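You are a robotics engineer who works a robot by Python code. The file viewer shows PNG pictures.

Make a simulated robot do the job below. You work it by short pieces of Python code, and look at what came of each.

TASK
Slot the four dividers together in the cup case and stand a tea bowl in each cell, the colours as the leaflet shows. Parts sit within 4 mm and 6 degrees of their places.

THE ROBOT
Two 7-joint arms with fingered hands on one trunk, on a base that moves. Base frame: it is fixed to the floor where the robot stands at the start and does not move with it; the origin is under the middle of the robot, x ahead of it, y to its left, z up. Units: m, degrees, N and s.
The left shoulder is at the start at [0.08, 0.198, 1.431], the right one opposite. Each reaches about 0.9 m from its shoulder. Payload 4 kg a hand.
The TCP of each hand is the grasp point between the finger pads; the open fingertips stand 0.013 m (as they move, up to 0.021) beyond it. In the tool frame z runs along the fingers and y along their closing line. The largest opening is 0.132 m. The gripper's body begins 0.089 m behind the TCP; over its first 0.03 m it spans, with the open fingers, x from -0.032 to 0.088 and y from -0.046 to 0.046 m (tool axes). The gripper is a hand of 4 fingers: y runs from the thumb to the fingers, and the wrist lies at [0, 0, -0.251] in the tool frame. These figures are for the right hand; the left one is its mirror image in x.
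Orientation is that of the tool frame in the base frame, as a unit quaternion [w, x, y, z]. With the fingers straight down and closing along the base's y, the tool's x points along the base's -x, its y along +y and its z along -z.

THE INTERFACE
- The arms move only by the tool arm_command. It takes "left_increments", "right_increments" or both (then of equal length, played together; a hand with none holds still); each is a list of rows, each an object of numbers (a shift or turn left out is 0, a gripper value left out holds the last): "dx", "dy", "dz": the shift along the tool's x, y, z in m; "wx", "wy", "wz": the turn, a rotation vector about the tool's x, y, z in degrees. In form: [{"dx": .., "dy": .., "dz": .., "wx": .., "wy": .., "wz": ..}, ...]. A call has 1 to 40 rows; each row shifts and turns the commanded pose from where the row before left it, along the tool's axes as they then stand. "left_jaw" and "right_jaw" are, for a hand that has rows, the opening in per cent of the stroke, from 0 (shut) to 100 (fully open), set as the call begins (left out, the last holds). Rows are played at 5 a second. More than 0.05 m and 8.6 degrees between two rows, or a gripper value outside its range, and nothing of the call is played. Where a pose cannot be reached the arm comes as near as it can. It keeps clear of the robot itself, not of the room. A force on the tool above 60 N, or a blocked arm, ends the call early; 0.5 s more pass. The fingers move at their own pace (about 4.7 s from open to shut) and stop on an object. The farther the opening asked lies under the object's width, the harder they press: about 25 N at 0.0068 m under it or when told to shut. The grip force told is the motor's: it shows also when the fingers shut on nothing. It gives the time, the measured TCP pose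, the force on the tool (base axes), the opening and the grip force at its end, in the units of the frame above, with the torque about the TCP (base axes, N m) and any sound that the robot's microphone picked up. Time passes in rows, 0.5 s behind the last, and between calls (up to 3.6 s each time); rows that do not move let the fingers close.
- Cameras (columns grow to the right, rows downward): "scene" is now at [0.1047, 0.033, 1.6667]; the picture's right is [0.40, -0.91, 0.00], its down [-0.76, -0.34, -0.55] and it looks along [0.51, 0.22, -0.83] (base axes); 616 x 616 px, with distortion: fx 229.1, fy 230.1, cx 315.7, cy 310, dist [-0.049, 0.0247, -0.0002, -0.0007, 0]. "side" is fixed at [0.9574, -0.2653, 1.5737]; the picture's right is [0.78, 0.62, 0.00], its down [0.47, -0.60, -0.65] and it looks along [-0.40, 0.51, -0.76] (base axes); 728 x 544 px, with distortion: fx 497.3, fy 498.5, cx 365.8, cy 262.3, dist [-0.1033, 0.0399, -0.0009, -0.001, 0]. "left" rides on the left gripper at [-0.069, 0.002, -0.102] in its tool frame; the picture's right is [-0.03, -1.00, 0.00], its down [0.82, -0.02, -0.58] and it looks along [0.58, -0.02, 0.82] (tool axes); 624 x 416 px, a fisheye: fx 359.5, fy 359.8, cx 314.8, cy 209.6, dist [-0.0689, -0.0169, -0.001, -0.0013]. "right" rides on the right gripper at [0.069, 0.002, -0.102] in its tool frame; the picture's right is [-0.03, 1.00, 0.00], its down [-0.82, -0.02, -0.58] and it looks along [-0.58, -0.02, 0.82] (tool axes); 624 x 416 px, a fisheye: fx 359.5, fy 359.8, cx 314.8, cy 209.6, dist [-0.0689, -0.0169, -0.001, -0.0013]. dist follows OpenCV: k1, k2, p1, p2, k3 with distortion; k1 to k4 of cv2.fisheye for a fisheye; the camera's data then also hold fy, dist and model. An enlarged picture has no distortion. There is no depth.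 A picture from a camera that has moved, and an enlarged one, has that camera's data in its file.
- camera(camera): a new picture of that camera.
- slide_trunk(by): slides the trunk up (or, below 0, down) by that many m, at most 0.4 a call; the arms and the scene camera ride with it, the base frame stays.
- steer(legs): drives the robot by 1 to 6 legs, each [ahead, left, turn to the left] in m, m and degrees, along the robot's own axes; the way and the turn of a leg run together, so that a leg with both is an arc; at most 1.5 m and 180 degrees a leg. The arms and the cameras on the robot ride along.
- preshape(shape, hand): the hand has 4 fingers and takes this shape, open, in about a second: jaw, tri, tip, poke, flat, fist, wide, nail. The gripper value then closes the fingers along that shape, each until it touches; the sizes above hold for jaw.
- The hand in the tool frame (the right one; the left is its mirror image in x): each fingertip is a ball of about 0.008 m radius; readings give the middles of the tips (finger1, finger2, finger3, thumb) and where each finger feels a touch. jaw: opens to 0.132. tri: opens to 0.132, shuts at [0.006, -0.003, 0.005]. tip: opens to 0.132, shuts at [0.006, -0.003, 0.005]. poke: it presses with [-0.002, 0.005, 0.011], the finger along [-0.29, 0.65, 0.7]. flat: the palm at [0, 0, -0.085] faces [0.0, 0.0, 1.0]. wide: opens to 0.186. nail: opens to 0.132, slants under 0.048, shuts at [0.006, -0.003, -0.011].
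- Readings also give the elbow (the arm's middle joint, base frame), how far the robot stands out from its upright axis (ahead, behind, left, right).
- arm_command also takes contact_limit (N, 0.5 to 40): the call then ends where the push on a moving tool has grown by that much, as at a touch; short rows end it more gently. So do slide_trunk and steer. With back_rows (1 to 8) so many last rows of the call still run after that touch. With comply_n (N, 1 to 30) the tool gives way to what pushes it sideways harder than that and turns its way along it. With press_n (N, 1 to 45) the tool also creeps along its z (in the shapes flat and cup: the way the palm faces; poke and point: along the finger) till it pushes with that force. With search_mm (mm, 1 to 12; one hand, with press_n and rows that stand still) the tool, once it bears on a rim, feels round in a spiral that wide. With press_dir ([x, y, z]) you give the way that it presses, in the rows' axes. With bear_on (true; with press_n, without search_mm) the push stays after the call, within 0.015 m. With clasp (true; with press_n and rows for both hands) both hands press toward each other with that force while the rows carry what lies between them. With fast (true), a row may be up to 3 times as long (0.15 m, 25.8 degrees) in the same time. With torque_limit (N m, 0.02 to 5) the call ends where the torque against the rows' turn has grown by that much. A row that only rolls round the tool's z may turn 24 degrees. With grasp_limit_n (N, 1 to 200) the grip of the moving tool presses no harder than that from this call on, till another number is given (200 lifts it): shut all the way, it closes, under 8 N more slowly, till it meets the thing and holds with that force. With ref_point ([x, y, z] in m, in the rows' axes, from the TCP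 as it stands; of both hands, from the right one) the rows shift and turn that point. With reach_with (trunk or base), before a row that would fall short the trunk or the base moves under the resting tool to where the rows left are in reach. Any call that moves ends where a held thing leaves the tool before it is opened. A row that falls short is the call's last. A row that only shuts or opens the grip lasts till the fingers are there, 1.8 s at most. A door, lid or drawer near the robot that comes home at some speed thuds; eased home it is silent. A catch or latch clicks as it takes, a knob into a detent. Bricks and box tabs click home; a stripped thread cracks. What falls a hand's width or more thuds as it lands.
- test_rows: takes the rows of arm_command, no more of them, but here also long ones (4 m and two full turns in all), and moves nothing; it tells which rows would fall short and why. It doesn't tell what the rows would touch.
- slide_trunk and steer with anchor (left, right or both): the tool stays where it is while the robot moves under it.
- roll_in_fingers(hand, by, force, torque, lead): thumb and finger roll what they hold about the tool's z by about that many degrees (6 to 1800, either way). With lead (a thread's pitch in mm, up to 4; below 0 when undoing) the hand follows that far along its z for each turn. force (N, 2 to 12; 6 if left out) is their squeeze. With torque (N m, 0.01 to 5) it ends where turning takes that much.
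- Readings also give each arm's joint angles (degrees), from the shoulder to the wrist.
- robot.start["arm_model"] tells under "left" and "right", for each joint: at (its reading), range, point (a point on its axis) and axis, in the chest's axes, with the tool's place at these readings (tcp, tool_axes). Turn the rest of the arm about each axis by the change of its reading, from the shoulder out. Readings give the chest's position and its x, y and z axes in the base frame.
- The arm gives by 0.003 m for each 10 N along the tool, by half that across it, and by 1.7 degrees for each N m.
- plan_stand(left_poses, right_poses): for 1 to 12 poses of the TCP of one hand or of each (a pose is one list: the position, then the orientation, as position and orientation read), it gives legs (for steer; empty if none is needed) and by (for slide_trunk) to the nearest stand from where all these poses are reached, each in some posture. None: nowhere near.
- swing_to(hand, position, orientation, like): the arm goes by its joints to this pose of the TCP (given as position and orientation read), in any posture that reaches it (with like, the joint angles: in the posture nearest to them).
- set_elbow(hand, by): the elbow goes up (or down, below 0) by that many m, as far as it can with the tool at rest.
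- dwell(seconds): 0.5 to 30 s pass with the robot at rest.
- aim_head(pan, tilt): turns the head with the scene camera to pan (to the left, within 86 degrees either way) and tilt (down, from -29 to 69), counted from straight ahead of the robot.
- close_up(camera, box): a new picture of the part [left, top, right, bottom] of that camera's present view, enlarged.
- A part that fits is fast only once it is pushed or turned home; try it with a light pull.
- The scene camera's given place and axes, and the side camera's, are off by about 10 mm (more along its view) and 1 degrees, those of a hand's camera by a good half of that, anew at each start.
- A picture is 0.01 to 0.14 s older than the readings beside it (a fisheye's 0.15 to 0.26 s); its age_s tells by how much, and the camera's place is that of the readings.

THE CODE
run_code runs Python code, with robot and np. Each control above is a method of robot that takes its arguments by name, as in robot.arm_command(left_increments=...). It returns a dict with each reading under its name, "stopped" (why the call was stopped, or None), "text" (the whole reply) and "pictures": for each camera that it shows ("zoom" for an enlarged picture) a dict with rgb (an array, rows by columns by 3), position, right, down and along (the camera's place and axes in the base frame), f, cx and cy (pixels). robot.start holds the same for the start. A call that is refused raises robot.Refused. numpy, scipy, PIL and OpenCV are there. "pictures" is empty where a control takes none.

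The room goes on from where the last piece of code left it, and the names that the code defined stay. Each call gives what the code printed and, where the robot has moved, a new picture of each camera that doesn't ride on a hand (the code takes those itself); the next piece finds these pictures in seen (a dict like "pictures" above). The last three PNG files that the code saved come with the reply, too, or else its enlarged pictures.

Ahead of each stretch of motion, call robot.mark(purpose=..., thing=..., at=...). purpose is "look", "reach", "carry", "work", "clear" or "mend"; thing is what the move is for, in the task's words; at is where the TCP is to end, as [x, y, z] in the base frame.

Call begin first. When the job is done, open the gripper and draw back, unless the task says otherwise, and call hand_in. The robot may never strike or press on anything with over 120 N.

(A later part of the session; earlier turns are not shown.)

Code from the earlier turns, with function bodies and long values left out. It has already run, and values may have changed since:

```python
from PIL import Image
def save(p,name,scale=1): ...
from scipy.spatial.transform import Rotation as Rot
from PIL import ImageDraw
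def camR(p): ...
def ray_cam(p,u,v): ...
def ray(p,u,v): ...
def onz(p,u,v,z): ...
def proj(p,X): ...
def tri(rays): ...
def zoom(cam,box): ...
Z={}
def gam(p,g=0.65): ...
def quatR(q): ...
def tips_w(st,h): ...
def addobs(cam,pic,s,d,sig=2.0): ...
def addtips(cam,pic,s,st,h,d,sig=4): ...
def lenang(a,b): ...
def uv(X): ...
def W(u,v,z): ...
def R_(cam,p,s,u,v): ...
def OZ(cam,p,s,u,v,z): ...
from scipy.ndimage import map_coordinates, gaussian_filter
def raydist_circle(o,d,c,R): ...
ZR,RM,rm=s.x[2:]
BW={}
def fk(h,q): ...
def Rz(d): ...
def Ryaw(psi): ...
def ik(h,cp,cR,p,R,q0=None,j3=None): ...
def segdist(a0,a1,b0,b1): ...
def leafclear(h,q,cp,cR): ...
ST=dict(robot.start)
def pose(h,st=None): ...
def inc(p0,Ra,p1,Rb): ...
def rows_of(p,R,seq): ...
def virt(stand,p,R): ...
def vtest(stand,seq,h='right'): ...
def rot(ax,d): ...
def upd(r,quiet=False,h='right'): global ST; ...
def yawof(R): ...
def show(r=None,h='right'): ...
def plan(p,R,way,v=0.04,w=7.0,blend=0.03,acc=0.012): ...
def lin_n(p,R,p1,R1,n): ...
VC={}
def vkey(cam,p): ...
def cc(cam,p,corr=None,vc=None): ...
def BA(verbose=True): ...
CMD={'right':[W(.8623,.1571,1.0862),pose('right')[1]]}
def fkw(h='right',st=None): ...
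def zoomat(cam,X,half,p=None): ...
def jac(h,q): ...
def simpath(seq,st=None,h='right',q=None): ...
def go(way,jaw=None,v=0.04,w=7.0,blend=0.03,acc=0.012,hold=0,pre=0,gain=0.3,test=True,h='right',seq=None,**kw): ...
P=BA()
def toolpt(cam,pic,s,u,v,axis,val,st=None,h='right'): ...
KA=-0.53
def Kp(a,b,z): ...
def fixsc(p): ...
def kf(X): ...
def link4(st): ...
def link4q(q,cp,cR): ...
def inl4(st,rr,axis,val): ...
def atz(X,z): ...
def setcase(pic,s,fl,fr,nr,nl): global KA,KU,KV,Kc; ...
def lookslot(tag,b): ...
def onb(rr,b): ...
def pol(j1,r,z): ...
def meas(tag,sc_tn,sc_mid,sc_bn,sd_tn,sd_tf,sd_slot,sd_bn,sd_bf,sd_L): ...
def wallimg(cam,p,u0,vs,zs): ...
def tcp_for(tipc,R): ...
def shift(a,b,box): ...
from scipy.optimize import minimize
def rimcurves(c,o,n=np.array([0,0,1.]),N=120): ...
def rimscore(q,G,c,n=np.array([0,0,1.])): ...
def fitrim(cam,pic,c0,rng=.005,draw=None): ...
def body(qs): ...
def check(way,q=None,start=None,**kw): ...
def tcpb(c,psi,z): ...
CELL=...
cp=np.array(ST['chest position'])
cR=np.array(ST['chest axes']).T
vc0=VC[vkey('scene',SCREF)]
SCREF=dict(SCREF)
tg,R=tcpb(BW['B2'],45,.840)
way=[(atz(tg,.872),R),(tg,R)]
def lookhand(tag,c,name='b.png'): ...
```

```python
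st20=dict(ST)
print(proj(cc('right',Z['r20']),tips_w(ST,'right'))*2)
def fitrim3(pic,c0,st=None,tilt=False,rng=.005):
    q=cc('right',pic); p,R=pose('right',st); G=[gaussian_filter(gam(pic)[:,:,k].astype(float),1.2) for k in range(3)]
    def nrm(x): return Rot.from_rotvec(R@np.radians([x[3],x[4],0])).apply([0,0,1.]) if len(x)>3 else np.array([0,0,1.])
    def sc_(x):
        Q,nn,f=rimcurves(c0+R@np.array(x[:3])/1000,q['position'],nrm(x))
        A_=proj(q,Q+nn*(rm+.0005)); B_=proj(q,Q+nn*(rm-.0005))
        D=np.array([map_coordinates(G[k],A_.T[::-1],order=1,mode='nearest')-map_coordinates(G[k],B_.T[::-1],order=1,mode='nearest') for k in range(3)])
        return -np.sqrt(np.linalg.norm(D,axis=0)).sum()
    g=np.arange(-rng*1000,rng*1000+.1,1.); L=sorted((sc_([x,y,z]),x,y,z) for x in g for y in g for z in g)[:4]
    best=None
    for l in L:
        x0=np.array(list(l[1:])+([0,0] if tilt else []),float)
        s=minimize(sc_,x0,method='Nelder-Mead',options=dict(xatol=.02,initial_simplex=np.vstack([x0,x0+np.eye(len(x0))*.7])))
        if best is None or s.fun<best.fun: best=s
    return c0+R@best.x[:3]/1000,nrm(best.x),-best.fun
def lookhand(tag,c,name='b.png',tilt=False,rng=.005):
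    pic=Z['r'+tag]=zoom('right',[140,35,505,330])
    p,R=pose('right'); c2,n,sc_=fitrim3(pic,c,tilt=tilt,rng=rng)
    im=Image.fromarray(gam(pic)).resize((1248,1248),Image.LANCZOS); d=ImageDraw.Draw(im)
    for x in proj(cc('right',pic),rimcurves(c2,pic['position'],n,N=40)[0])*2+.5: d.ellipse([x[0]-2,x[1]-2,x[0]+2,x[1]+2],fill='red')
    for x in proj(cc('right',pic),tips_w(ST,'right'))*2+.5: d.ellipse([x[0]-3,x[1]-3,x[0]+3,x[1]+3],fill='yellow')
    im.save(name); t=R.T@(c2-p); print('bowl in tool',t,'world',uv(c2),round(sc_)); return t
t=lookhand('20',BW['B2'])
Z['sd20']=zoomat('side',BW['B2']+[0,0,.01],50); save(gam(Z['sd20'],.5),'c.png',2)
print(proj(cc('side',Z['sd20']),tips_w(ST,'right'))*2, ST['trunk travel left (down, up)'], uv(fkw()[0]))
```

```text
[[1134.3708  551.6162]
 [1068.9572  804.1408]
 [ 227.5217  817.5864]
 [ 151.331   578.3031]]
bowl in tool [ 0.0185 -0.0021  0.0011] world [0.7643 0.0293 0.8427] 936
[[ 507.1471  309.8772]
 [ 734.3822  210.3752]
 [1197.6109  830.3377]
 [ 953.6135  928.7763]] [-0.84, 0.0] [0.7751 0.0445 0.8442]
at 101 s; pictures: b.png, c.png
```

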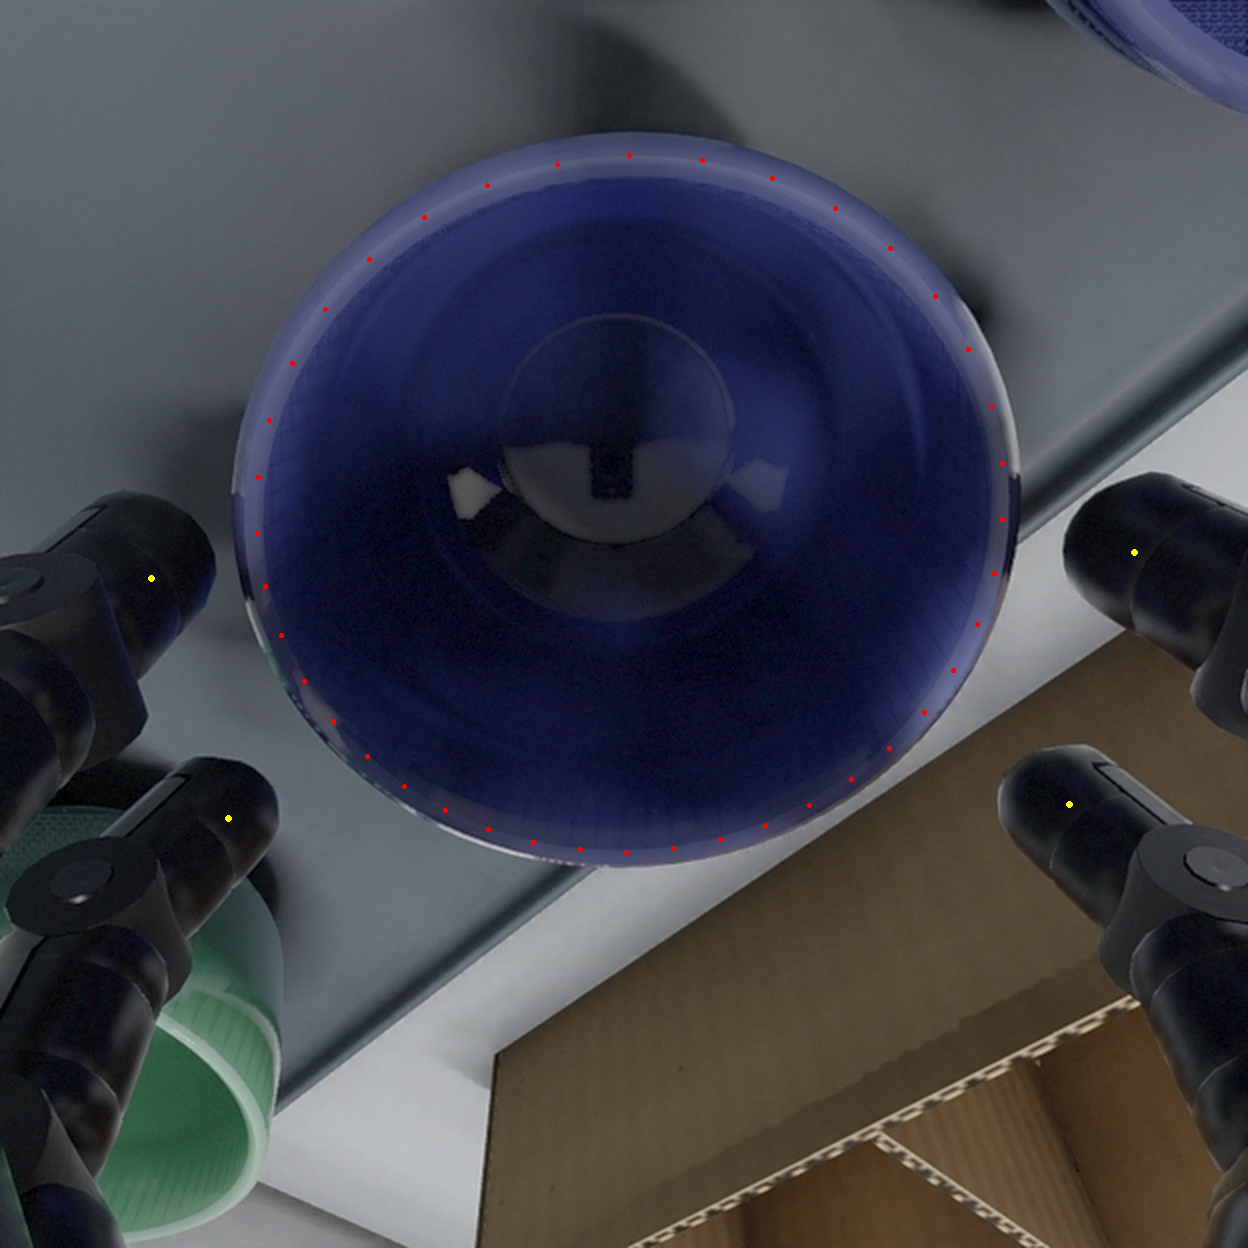

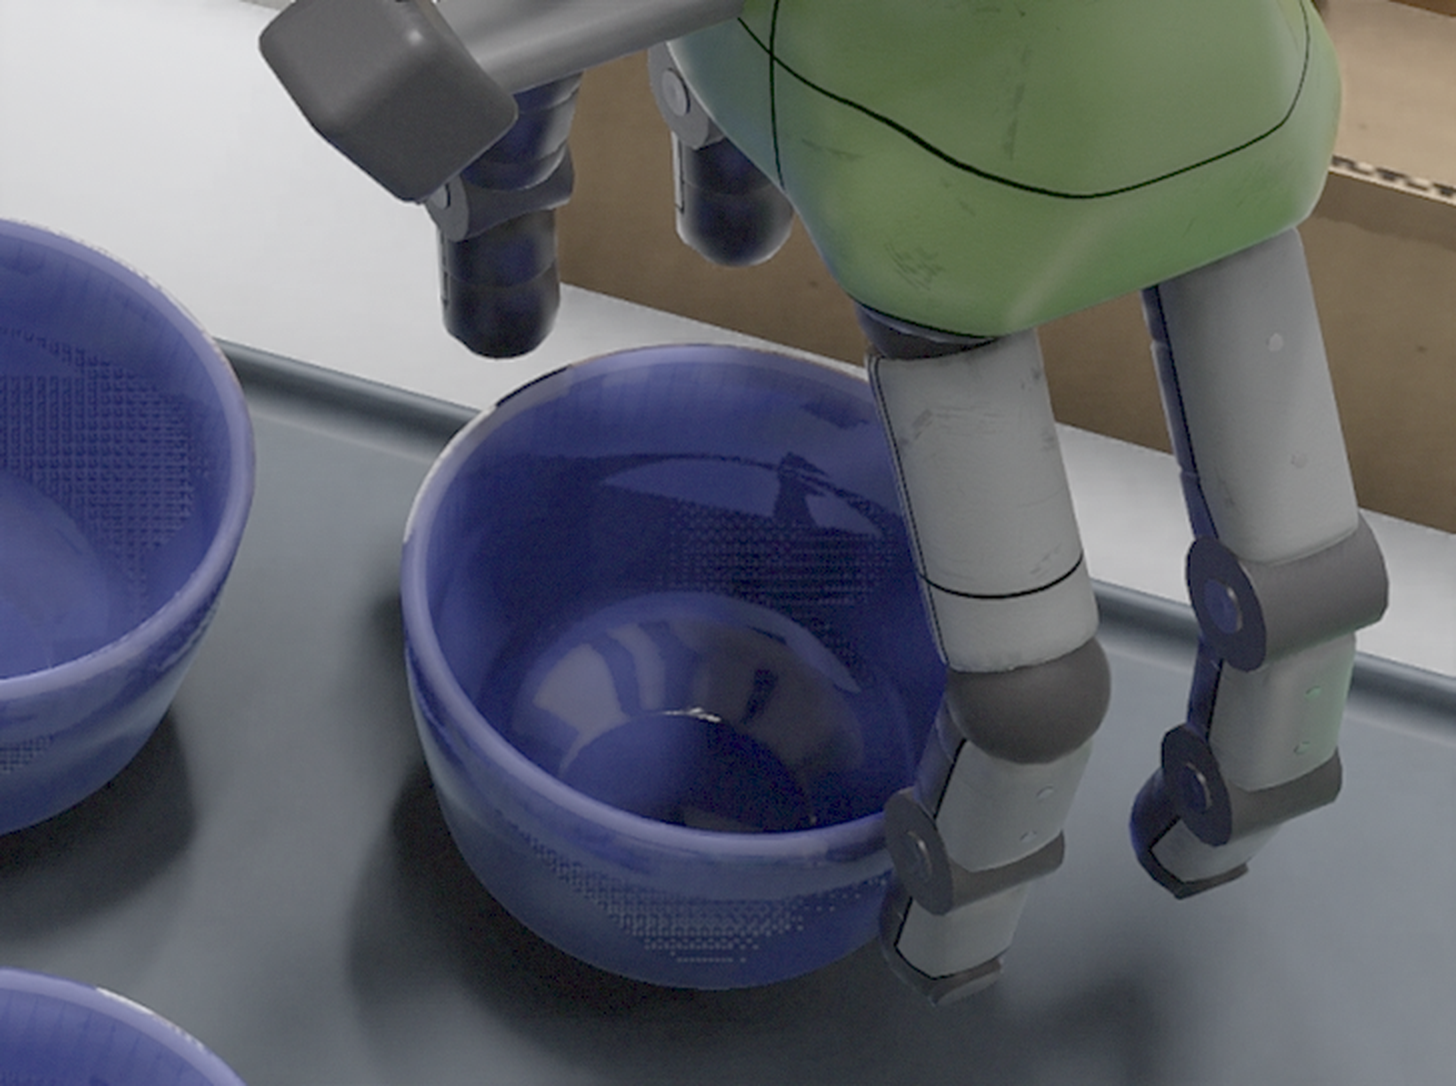

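```python
p,R=CMD['right']; tg=p+R@np.array([-.0003,-.0018,.0033])
robot.mark(purpose='reach',thing='blue tea bowl',at=tg.tolist())
r=go([],seq=[(tg,R)],jaw=0.090,gain=.3)
r=go([],jaw=0.077,hold=2,gain=0,grasp_limit_n=20); print(ST['right_fingertips'])
t=lookhand('21',BW['B2'])
```

```text
t=101.9 stop=None uvz=[0.778  0.0433 0.8407] yaw=45.14 zax=[-0.0024  0.0015 -1.    ] F=[ 0.3 -0.2  0.6] T=[ 0.01 -0.01  0.03] w=0.0928 g=0.1
    q [5.3, -36.0, 52.5, 71.2, 146.4, 106.3, 6.2] leaf [0.121 0.206] chest [0.4118 0.2664 1.4266] {"right joints allow a turn about the tool's z of": [170.0, -180.0], 'stops so far': 1}
    rows 1 meas-cmd mm [0.5 0.3 2.1] deg [0.08 0.14 0.04]
t=103.2 stop=None uvz=[0.7778 0.0434 0.8406] yaw=45.14 zax=[-0.0024  0.0015 -1.    ] F=[-0.6  1.1 -0.3] T=[ 0.01  0.01 -0.02] w=0.0704 g=2.2
    q [5.3, -36.0, 52.5, 71.2, 146.5, 106.3, 6.2] leaf [0.121 0.206] chest [0.4117 0.2665 1.4266] {'left_mean force': [-0.22, 0.01, 0.09], 'right_mean force': [0.09, -0.03, 0.1], 'right_touch': [[0.0183, 0.0394, 0.0036], None, None, [0.019, -0.0403, 0.0002]], "right joints allow a turn about the tool's z of": [170.0, -180.0], 'stops so far': 1}
    rows 2 meas-cmd mm [0.1 0.4 1.4] deg [0.03 0.04 0.01]
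[[0.0178, 0.0461, 0.0047], [-0.0178, 0.0363, 0.0052], [-0.018, -0.0381, 0.0048], [0.019, -0.0464, 0.0052]]
bowl in tool [ 0.016  -0.0002  0.0029] world [0.7666 0.032  0.8377] 816
at 103 s; pictures: scene, side, b.png
```

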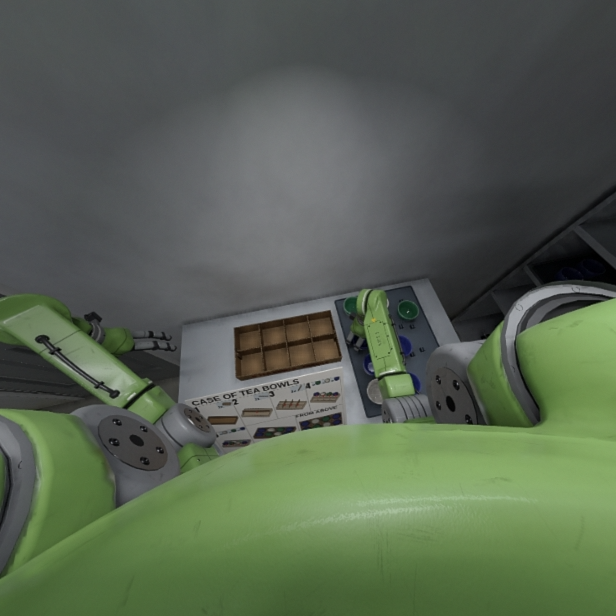

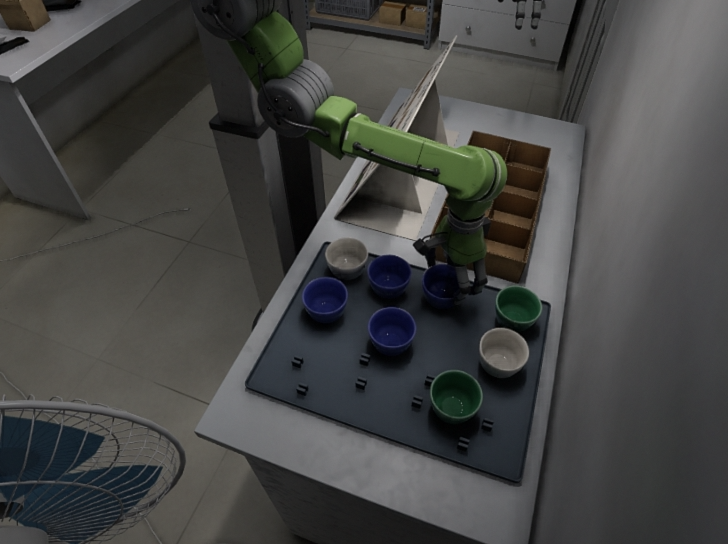

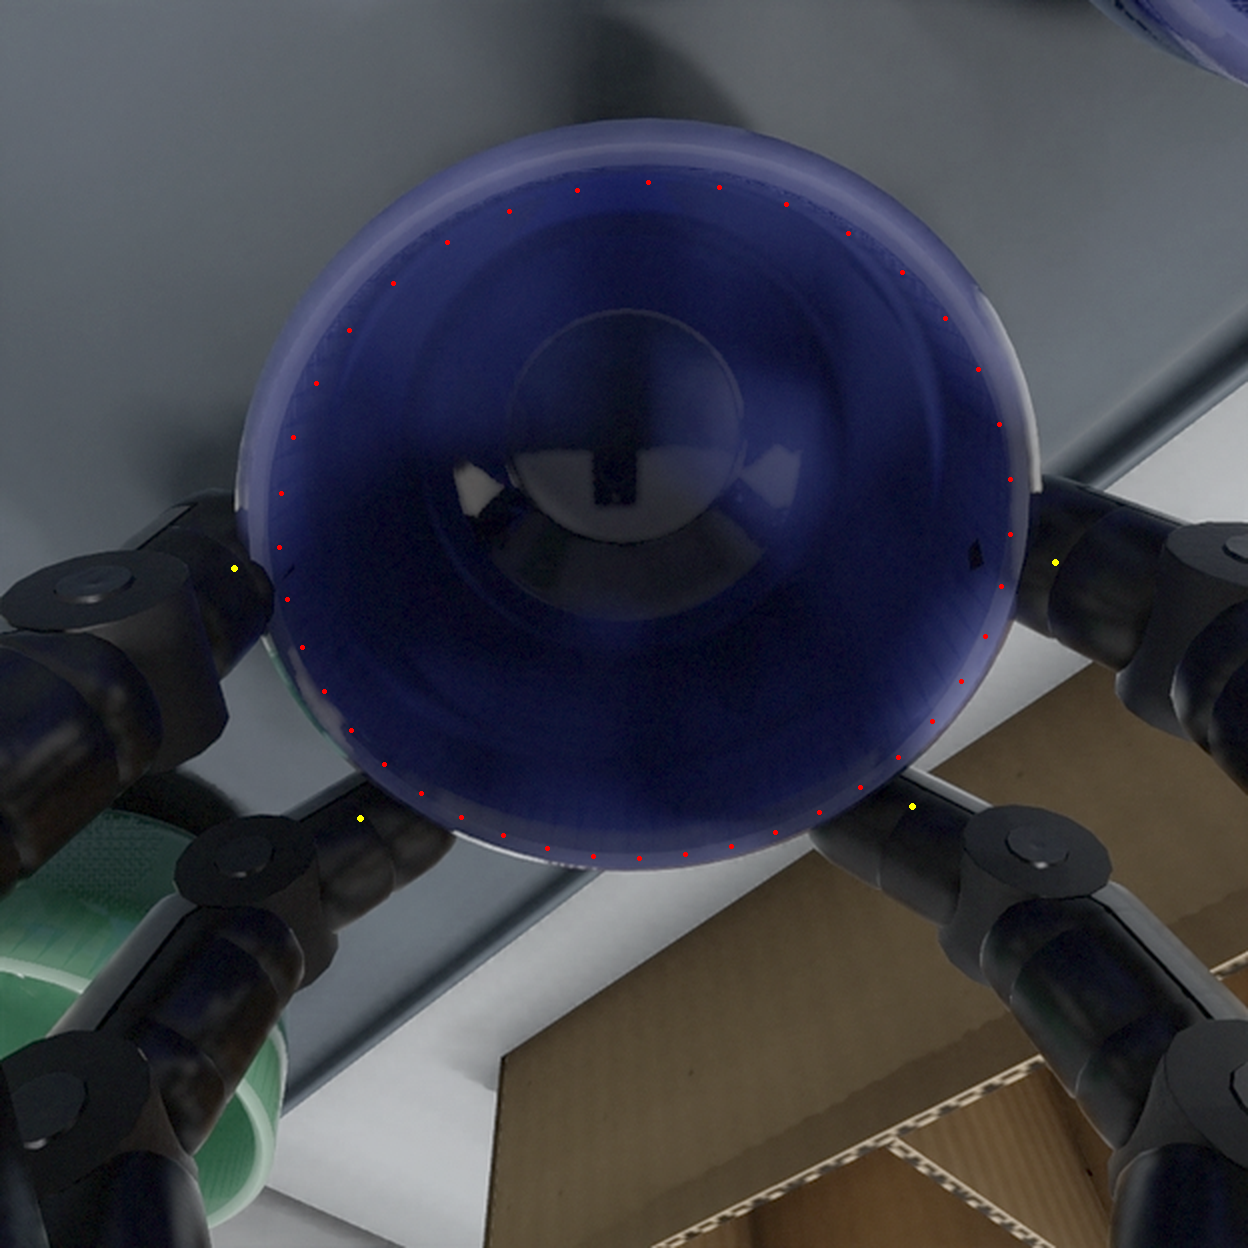

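```python
TILT=20; PIN=np.array([-.018,0,.005])
def Rb(psi): return Ryaw(psi)@rot([0,1,0],TILT)
def tb(c,psi,z): R=Rb(psi); return atz(c,z)-R@PIN,R
p_,R_b=tb(BW['B2'],20,.836); print('wrist',uv(p_+R_b@[0,0,-.251]),'free tip',uv(p_+R_b@[.018,.047,.005]))
assert (p_+R_b@[.018,0,.005])[2]>.846
LEFT=set(BW)
def pickclear(bn,psi,y=.057):
    p,R=tb(BW[bn],psi,.836); m=1
    for sx in(-1,1):
        for sy in(-1,1):
            for pt in([.018*sx,y*sy,.005],[.018*sx,(y+.007)*sy,-.019]):
                X=p+R@pt
                for o in LEFT-{bn}:
                    d=X-BW[o]; m=min(m,np.hypot(np.linalg.norm(d[:2])-RM,max(d[2],0))-.0105)
                k=kf(X); m=min(m,np.hypot(max(abs(k[0])-.097,0),max(abs(k[1])-.193,0))-.009)
    return round(m,4)
print([(a,pickclear('B2',a)) for a in (0,10,20,30,45)])
def fitrim3(pic,c0,st=None,tilt=False,rng=.005):
    q=cc('right',pic); p,R=pose('right',st); G=[gaussian_filter(gam(pic,.5)[:,:,k].astype(float),1.2) for k in range(3)]
    def nrm(x): return Rot.from_rotvec(R[:,1]*np.radians(x[3])).apply([0,0,1.]) if len(x)>3 else np.array([0,0,1.])
    def sc_(x):
        Q,nn,f=rimcurves(c0+R@np.array(x[:3])/1000,q['position'],nrm(x)); s=0
        for sg,wt in((1,1),(-1,.7)):
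            A_=proj(q,Q+nn*(sg*rm+.0005)); B_=proj(q,Q+nn*(sg*rm-.0005))
            D=np.array([map_coordinates(G[k],A_.T[::-1],order=1,mode='nearest')-map_coordinates(G[k],B_.T[::-1],order=1,mode='nearest') for k in range(3)])
            s-=wt*np.sqrt(np.linalg.norm(D,axis=0)).sum()
        return s
    g=np.arange(-rng*1000,rng*1000+.1,1.); L=sorted((sc_([x,y,z]),x,y,z) for x in g for y in g for z in g)[:8]
    best=None
    for l in L:
        x0=np.array(list(l[1:])+([0] if tilt else []),float)
        s=minimize(sc_,x0,method='Nelder-Mead',options=dict(xatol=.02,initial_simplex=np.vstack([x0,x0+np.eye(len(x0))*.7])))
        if best is None or s.fun<best.fun: best=s
    return c0+R@best.x[:3]/1000,nrm(best.x),-best.fun
def lookhand(tag,c,name='b.png',tilt=False,rng=.004):
    pic=Z['r'+tag]=zoom('right',[140,60,505,400])
    p,R=pose('right'); c2,n,sc_=fitrim3(pic,c,tilt=tilt,rng=rng)
    im=Image.fromarray(gam(pic)).resize((936,936),Image.LANCZOS); d=ImageDraw.Draw(im)
    for x in proj(cc('right',pic),rimcurves(c2,pic['position'],n,N=40)[0])*1.5+.25: d.ellipse([x[0]-1.5,x[1]-1.5,x[0]+1.5,x[1]+1.5],fill='red')
    for x in proj(cc('right',pic),tips_w(ST,'right'))*1.5+.25: d.ellipse([x[0]-2,x[1]-2,x[0]+2,x[1]+2],fill='yellow')
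    im.save(name); t=c2-(p+R@PIN); H=Ryaw(yawof(R)); print('rim - pinch (x,y,down) mm',(H.T@t*1000).round(1),'world',uv(c2),'n',uv(n),round(sc_)); return t
robot.mark(purpose='mend',thing='blue tea bowl',at=p_.tolist())
r=go([],jaw=0.10,hold=1,gain=.3)
r=upd(robot.preshape(shape='jaw',hand='right'))
way=[tb(BW['B2'],20,.8365)]; check(way)
robot.mark(purpose='reach',thing='blue tea bowl',at=way[-1][0].tolist())
r=go(way,jaw=0.098,acc=.008,gain=.5); print(ST['right_fingertips'])
t=lookhand('22',BW['B2'])
```

```text
wrist [0.8299 0.0556 1.0827] free tip [0.7156 0.064  0.8483]
[(0, np.float64(0.0224)), (10, np.float64(0.0221)), (20, np.float64(0.0238)), (30, np.float64(0.0148)), (45, np.float64(0.0012))]
t=104.7 stop=None uvz=[0.7777 0.0434 0.8407] yaw=45.14 zax=[-0.0024  0.0015 -1.    ] F=[-0.1  0.4 -0.7] T=[-0.03  0.04  0.02] w=0.1004 g=0.1
    q [5.3, -36.0, 52.5, 71.2, 146.4, 106.3, 6.2] leaf [0.121 0.207] chest [0.4116 0.2665 1.4266] {'left_mean force': [0.18, -0.13, -0.39], 'right_mean force': [0.07, 0.07, -0.25], "right joints allow a turn about the tool's z of": [170.0, -180.0], 'stops so far': 1}
    rows 1 meas-cmd mm [0.1 0.3 1.5] deg [0.03 0.04 0.01]
t=105.6 stop=None uvz=[0.7777 0.0433 0.8407] yaw=45.14 zax=[-0.0024  0.0015 -1.    ] F=[-1.   0.6  0.6] T=[-0.01 -0.05  0.  ] w=0.1285 g=0.0
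    q [5.3, -36.0, 52.5, 71.2, 146.4, 106.3, 6.2] leaf [0.121 0.207] chest [0.4116 0.2665 1.4266] {'stops so far': 1}
min [  2. -35.  53.  55. 125. 107.   7.] max [  5. -26.  56.  70. 145. 130.  20.] end [  2. -26.  56.  55. 125. 130.  20.] body 0.015 leaf [0.116 0.174] n 8
t=108.1 stop=None uvz=[0.7488 0.0263 0.8478] yaw=20.00 zax=[-0.3176 -0.1113 -0.9417] F=[-0.2  0.1 -0.2] T=[ 0.02 -0.02 -0.01] w=0.096 g=0.2
    q [2.6, -26.8, 55.3, 56.6, 125.7, 129.8, 20.1] leaf [0.117 0.175] chest [0.4118 0.2665 1.4266] {"right joints allow a turn about the tool's z of": [160.0, -210.0], 'stops so far': 1}
    rows 10 meas-cmd mm [-0.4  0.1  0.4] deg [ 0.32 -0.24 -0.08]
[[0.0176, 0.0557, 0.0052], [-0.0178, 0.0579, 0.0054], [-0.0186, -0.0565, 0.0055], [0.0188, -0.057, 0.0046]]
rim - pinch (x,y,down) mm [ 0.3 -1.8 -3. ] world [0.7635 0.0298 0.84  ] n [0. 0. 1.] 1289
at 108 s; pictures: scene, side, b.png
```

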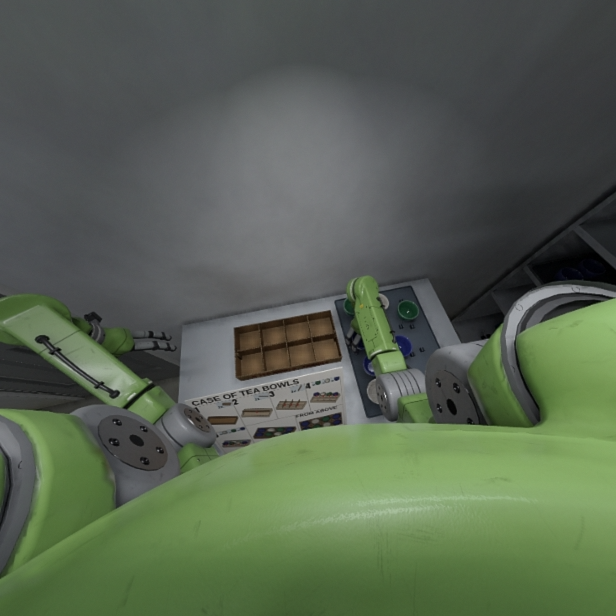

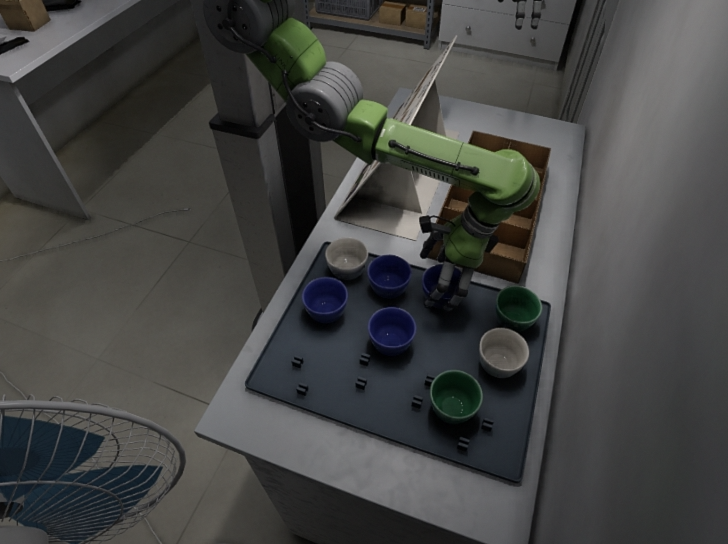

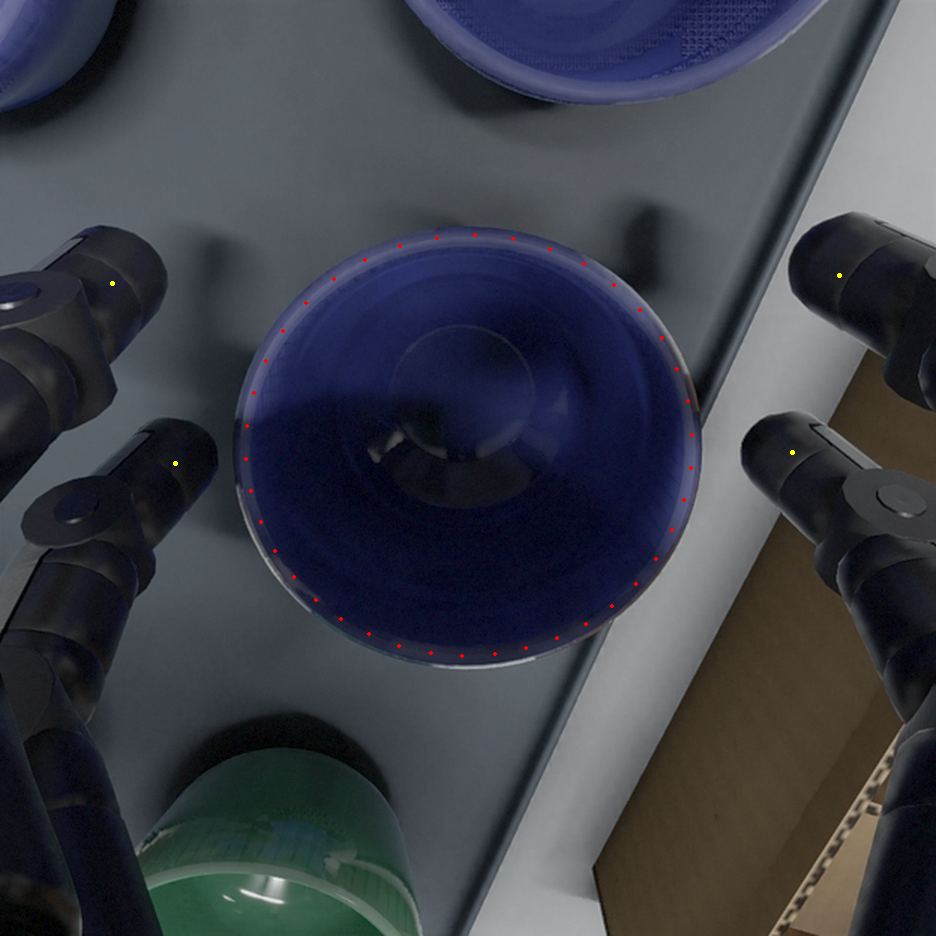

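```python
def grip(t,w=0.078):
    p,R=CMD['right']; d=t-[0,0,.0046]
    robot.mark(purpose='reach',thing='tea bowl',at=(p+d).tolist())
    if np.abs(d).max()>.0009: go([],seq=[(p+d,R)],jaw=0.091,gain=.3)
    r=go([],jaw=w,hold=2,gain=0,grasp_limit_n=20); print(ST['right_fingertips']); return r
r=grip(t)
t=lookhand('23',BW['B2'],tilt=True)
```

```text
t=108.8 stop=None uvz=[0.7498 0.0259 0.8455] yaw=20.11 zax=[-0.3174 -0.1116 -0.9417] F=[-0.   0.9  0.1] T=[-0.01  0.01  0.02] w=0.09 g=0.1
    q [2.7, -26.4, 54.9, 56.4, 125.9, 129.5, 20.2] leaf [0.116 0.174] chest [0.4119 0.2665 1.4266] {"right joints allow a turn about the tool's z of": [160.0, -210.0], 'stops so far': 1}
    rows 1 meas-cmd mm [ 0.4  1.4 -0.5] deg [ 0.11 -0.07  0.08]
t=110.0 stop=None uvz=[0.7496 0.0254 0.8452] yaw=20.11 zax=[-0.3174 -0.1116 -0.9417] F=[ 0.4  0.5 -0.1] T=[-0.    0.02 -0.01] w=0.0783 g=0.1
    q [2.8, -26.4, 54.9, 56.4, 125.9, 129.4, 20.2] leaf [0.117 0.174] chest [0.4119 0.2665 1.4266] {'left_mean force': [-0.05, -0.02, -0.12], 'right_mean force': [-0.08, 0.2, 0.07], "right joints allow a turn about the tool's z of": [160.0, -210.0], 'stops so far': 1}
    rows 2 meas-cmd mm [ 0.2  0.5 -0.6] deg [ 0.03 -0.02  0.02]
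[[0.0175, 0.0468, 0.0058], [-0.0175, 0.0484, 0.0055], [-0.0175, -0.0469, 0.0059], [0.0179, -0.0466, 0.0043]]
rim - pinch (x,y,down) mm [ 1.7 -0.9 -7.8] world [0.7627 0.0293 0.8423] n [0.0406 0.0148 0.9991] 1337
at 110 s; pictures: scene, side, b.png
```

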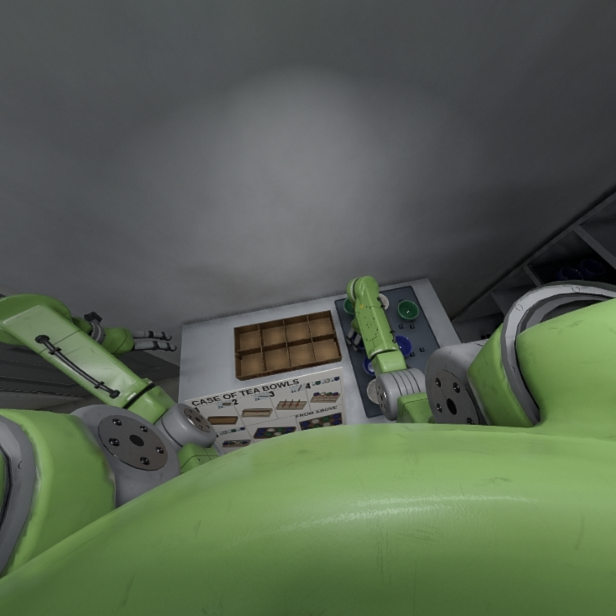

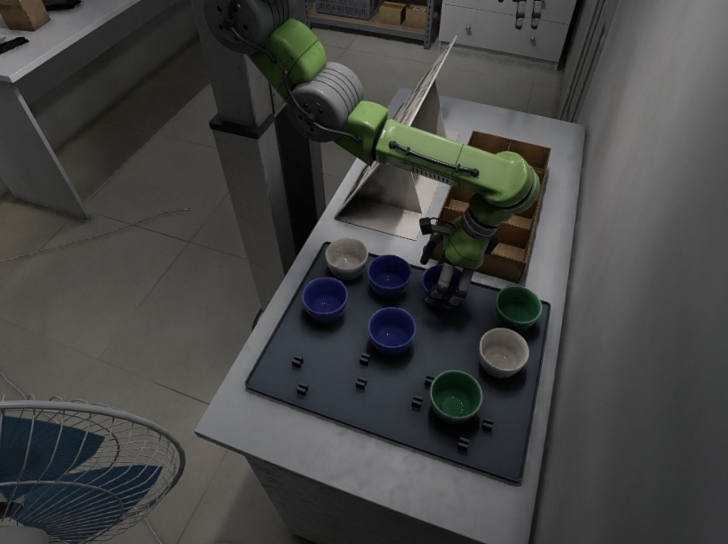

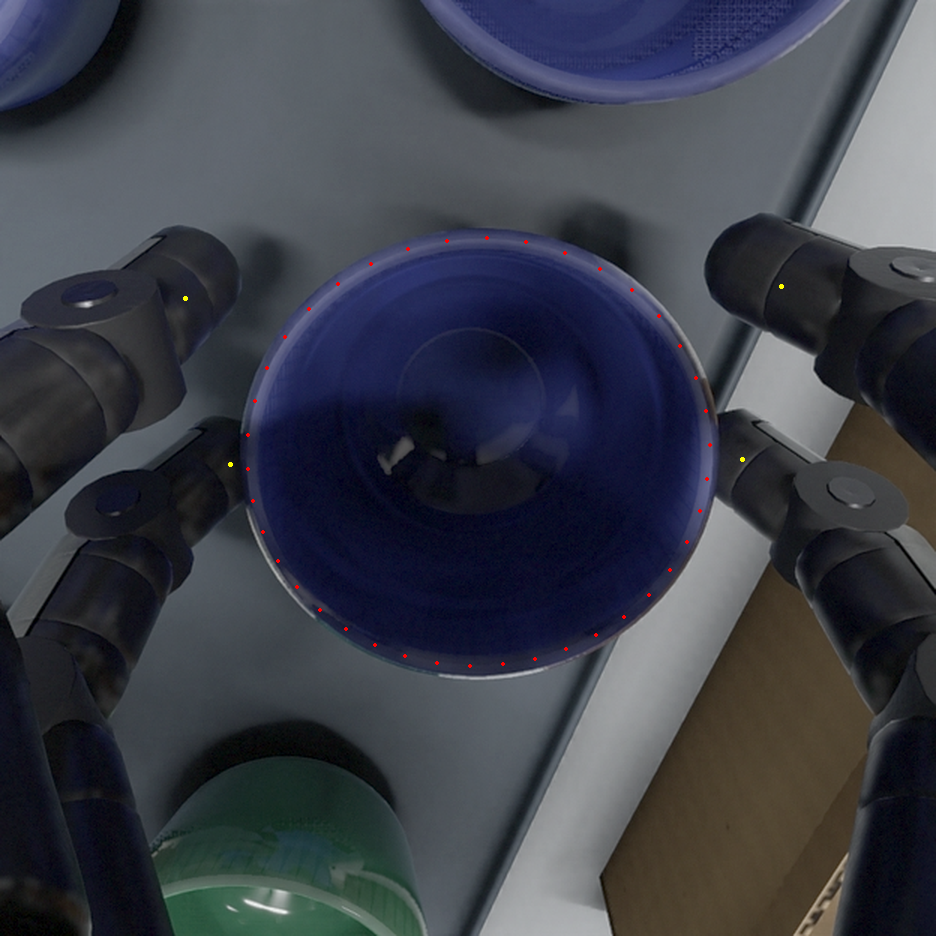

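```python
r=go([],jaw=0.073,hold=2,gain=0,grasp_limit_n=20); print(ST['right_fingertips'])
t=lookhand('24',BW['B2'],tilt=False)
Z['sd24']=zoomat('side',BW['B2']+[0,0,.0],50); save(gam(Z['sd24'],.5),'c.png',1.5)
```

```text
t=111.1 stop=None uvz=[0.7496 0.0255 0.8451] yaw=20.11 zax=[-0.3174 -0.1116 -0.9417] F=[ 0.6  0.  -0.7] T=[ 0.01 -0.01 -0.01] w=0.0742 g=0.0
    q [2.8, -26.5, 54.9, 56.4, 125.9, 129.3, 20.3] leaf [0.116 0.175] chest [0.4119 0.2665 1.4266] {'left_mean force': [0.2, 0.1, 0.15], 'right_mean force': [0.15, 0.2, -0.82], 'right_touch': [None, [-0.0185, 0.0398, 0.004], [-0.0182, -0.0401, 0.0042], None], "right joints allow a turn about the tool's z of": [160.0, -210.0], 'stops so far': 1}
    rows 2 meas-cmd mm [ 0.1  0.5 -0.7] deg [ 0.03 -0.02  0.02]
[[0.0179, 0.0449, 0.0048], [-0.0181, 0.0461, 0.005], [-0.0182, -0.0474, 0.0051], [0.0175, -0.0435, 0.0058]]
rim - pinch (x,y,down) mm [ 1.7 -0.7 -6.2] world [0.7625 0.0295 0.8405] n [0. 0. 1.] 1320
at 111 s; pictures: scene, side, b.png, c.png
```

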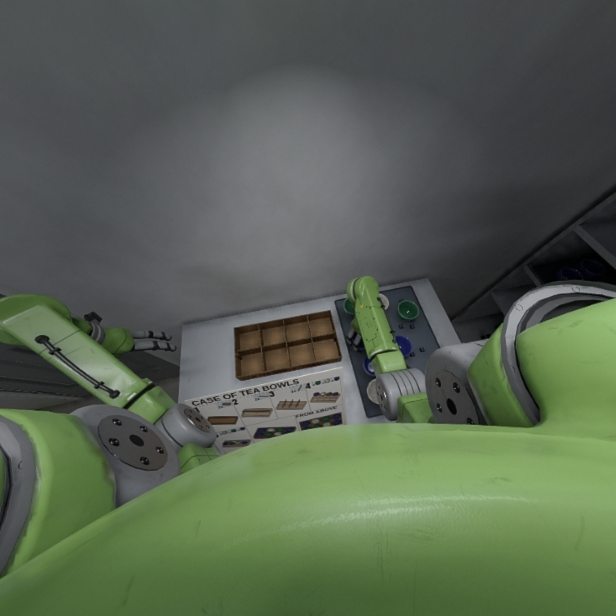

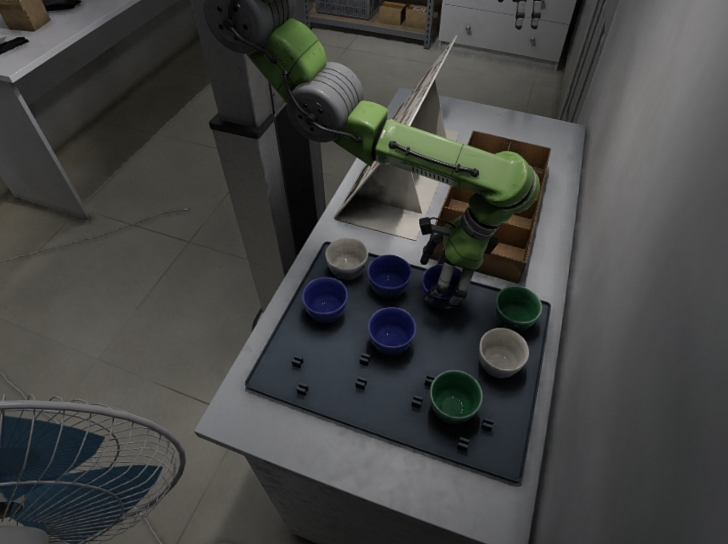

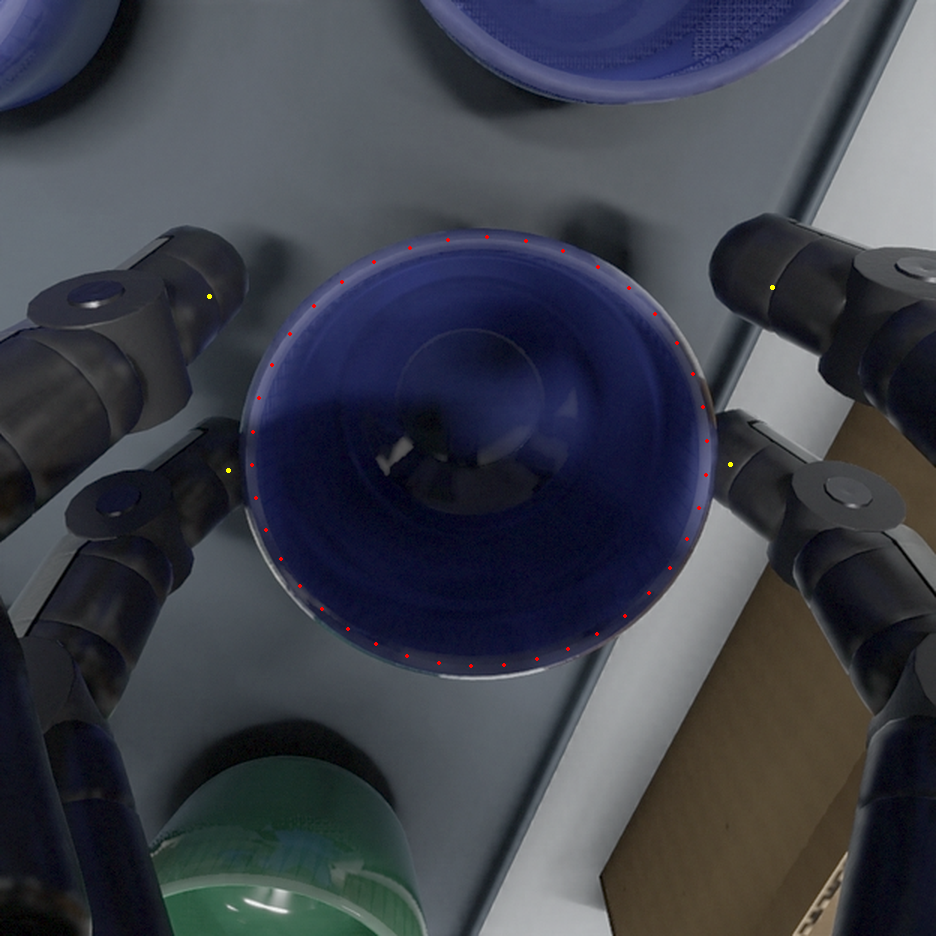

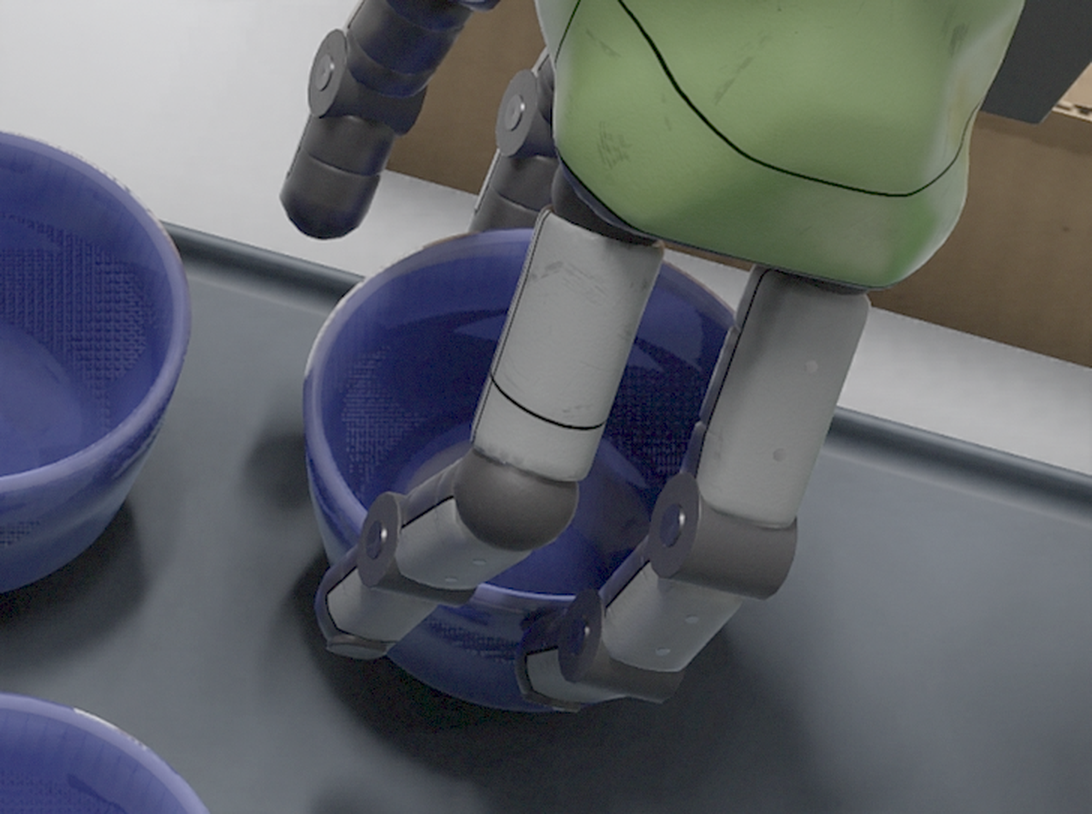

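```python
r=go([],jaw=0.066,hold=2,gain=0,grasp_limit_n=14); print(ST['right_fingertips'])
t=lookhand('25',BW['B2'],tilt=False)
```

```text
t=112.8 stop=None uvz=[0.7498 0.0252 0.8445] yaw=20.11 zax=[-0.3174 -0.1116 -0.9417] F=[-0.4  0.4 -1.4] T=[ 0.03 -0.02  0.02] w=0.0695 g=0.1
    q [2.8, -26.4, 54.8, 56.4, 125.9, 129.3, 20.3] leaf [0.116 0.174] chest [0.412  0.2664 1.4266] {'left_mean force': [0.06, 0.03, 0.0], 'right_mean force': [0.01, -0.06, -0.88], 'right_touch': [None, [-0.0184, 0.0405, 0.0036], [-0.0174, -0.0404, 0.0034], None], "right joints allow a turn about the tool's z of": [160.0, -210.0], 'stops so far': 1}
    rows 2 meas-cmd mm [ 0.3  0.2 -1.3] deg [ 0.03 -0.02  0.02]
[[0.0176, 0.0414, 0.0051], [-0.0181, 0.0449, 0.0037], [-0.0174, -0.0443, 0.0051], [0.0189, -0.0414, 0.0047]]
rim - pinch (x,y,down) mm [ 1.8 -0.3 -6.4] world [0.7625 0.0295 0.8401] n [0. 0. 1.] 1285
at 113 s; pictures: scene, side, b.png
```

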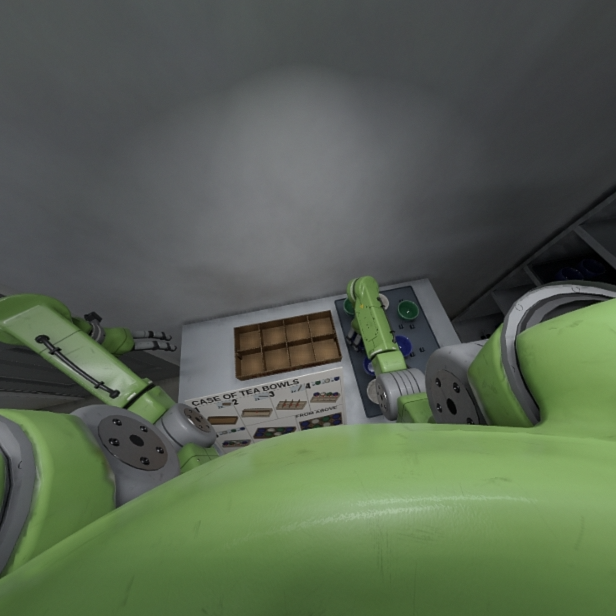

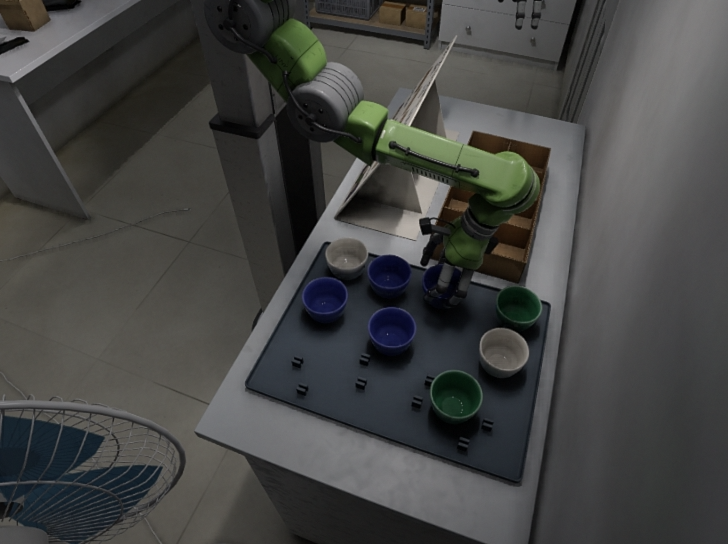

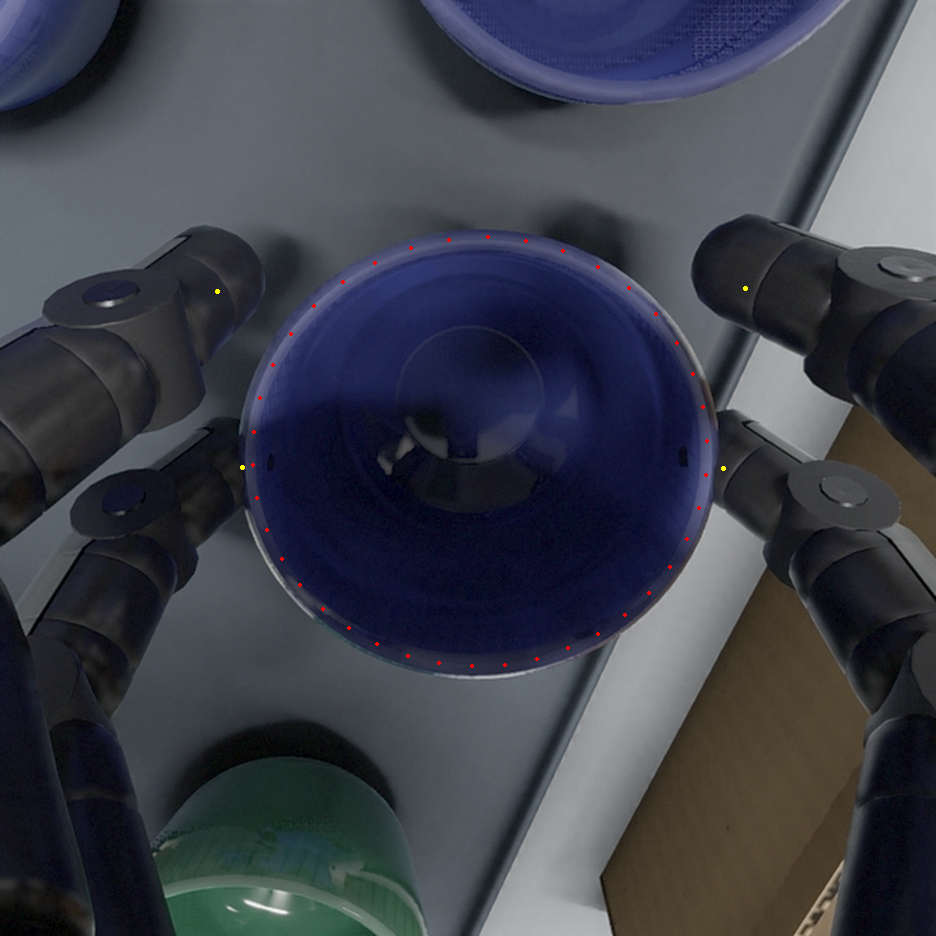

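```python
p,R=CMD['right']; ce=Kp(*CELL['f1'],0)
robot.mark(purpose='carry',thing='blue tea bowl',at=tb(ce,45+KA,.841)[0].tolist())
r=go([(p+[0,0,.02],R)],acc=.006,gain=.4,hold=2); print(ST['right_fingertips'])
def held(): p,R=pose('right'); return p+R@PIN+[0,0,.006]
t=lookhand('26',held(),tilt=False)
```

```text
t=114.5 stop=None uvz=[0.7486 0.0248 0.8656] yaw=20.11 zax=[-0.3174 -0.1116 -0.9417] F=[ 0.3 -0.2 -2.1] T=[-0.04  0.01 -0.03] w=0.0686 g=0.1
    q [2.8, -29.1, 59.2, 57.3, 123.0, 133.7, 17.0] leaf [0.122 0.18 ] chest [0.4119 0.2664 1.4266] {'left_mean force': [-0.15, -0.16, -0.2], 'right_mean force': [0.27, -0.13, -1.28], 'right_touch': [None, [-0.0183, 0.0408, 0.0036], [-0.0179, -0.0398, 0.0037], None], "right joints allow a turn about the tool's z of": [170.0, -200.0], 'stops so far': 1}
    rows 6 meas-cmd mm [-0.9 -0.1 -0.2] deg [ 0.03 -0.02  0.02]
[[0.0176, 0.0414, 0.0051], [-0.0181, 0.0449, 0.0037], [-0.0174, -0.0443, 0.0051], [0.0189, -0.0414, 0.0047]]
rim - pinch (x,y,down) mm [-0.4 -0.6 -7.2] world [0.7635 0.0297 0.862 ] n [0. 0. 1.] 1302
at 114 s; pictures: scene, side, b.png
```

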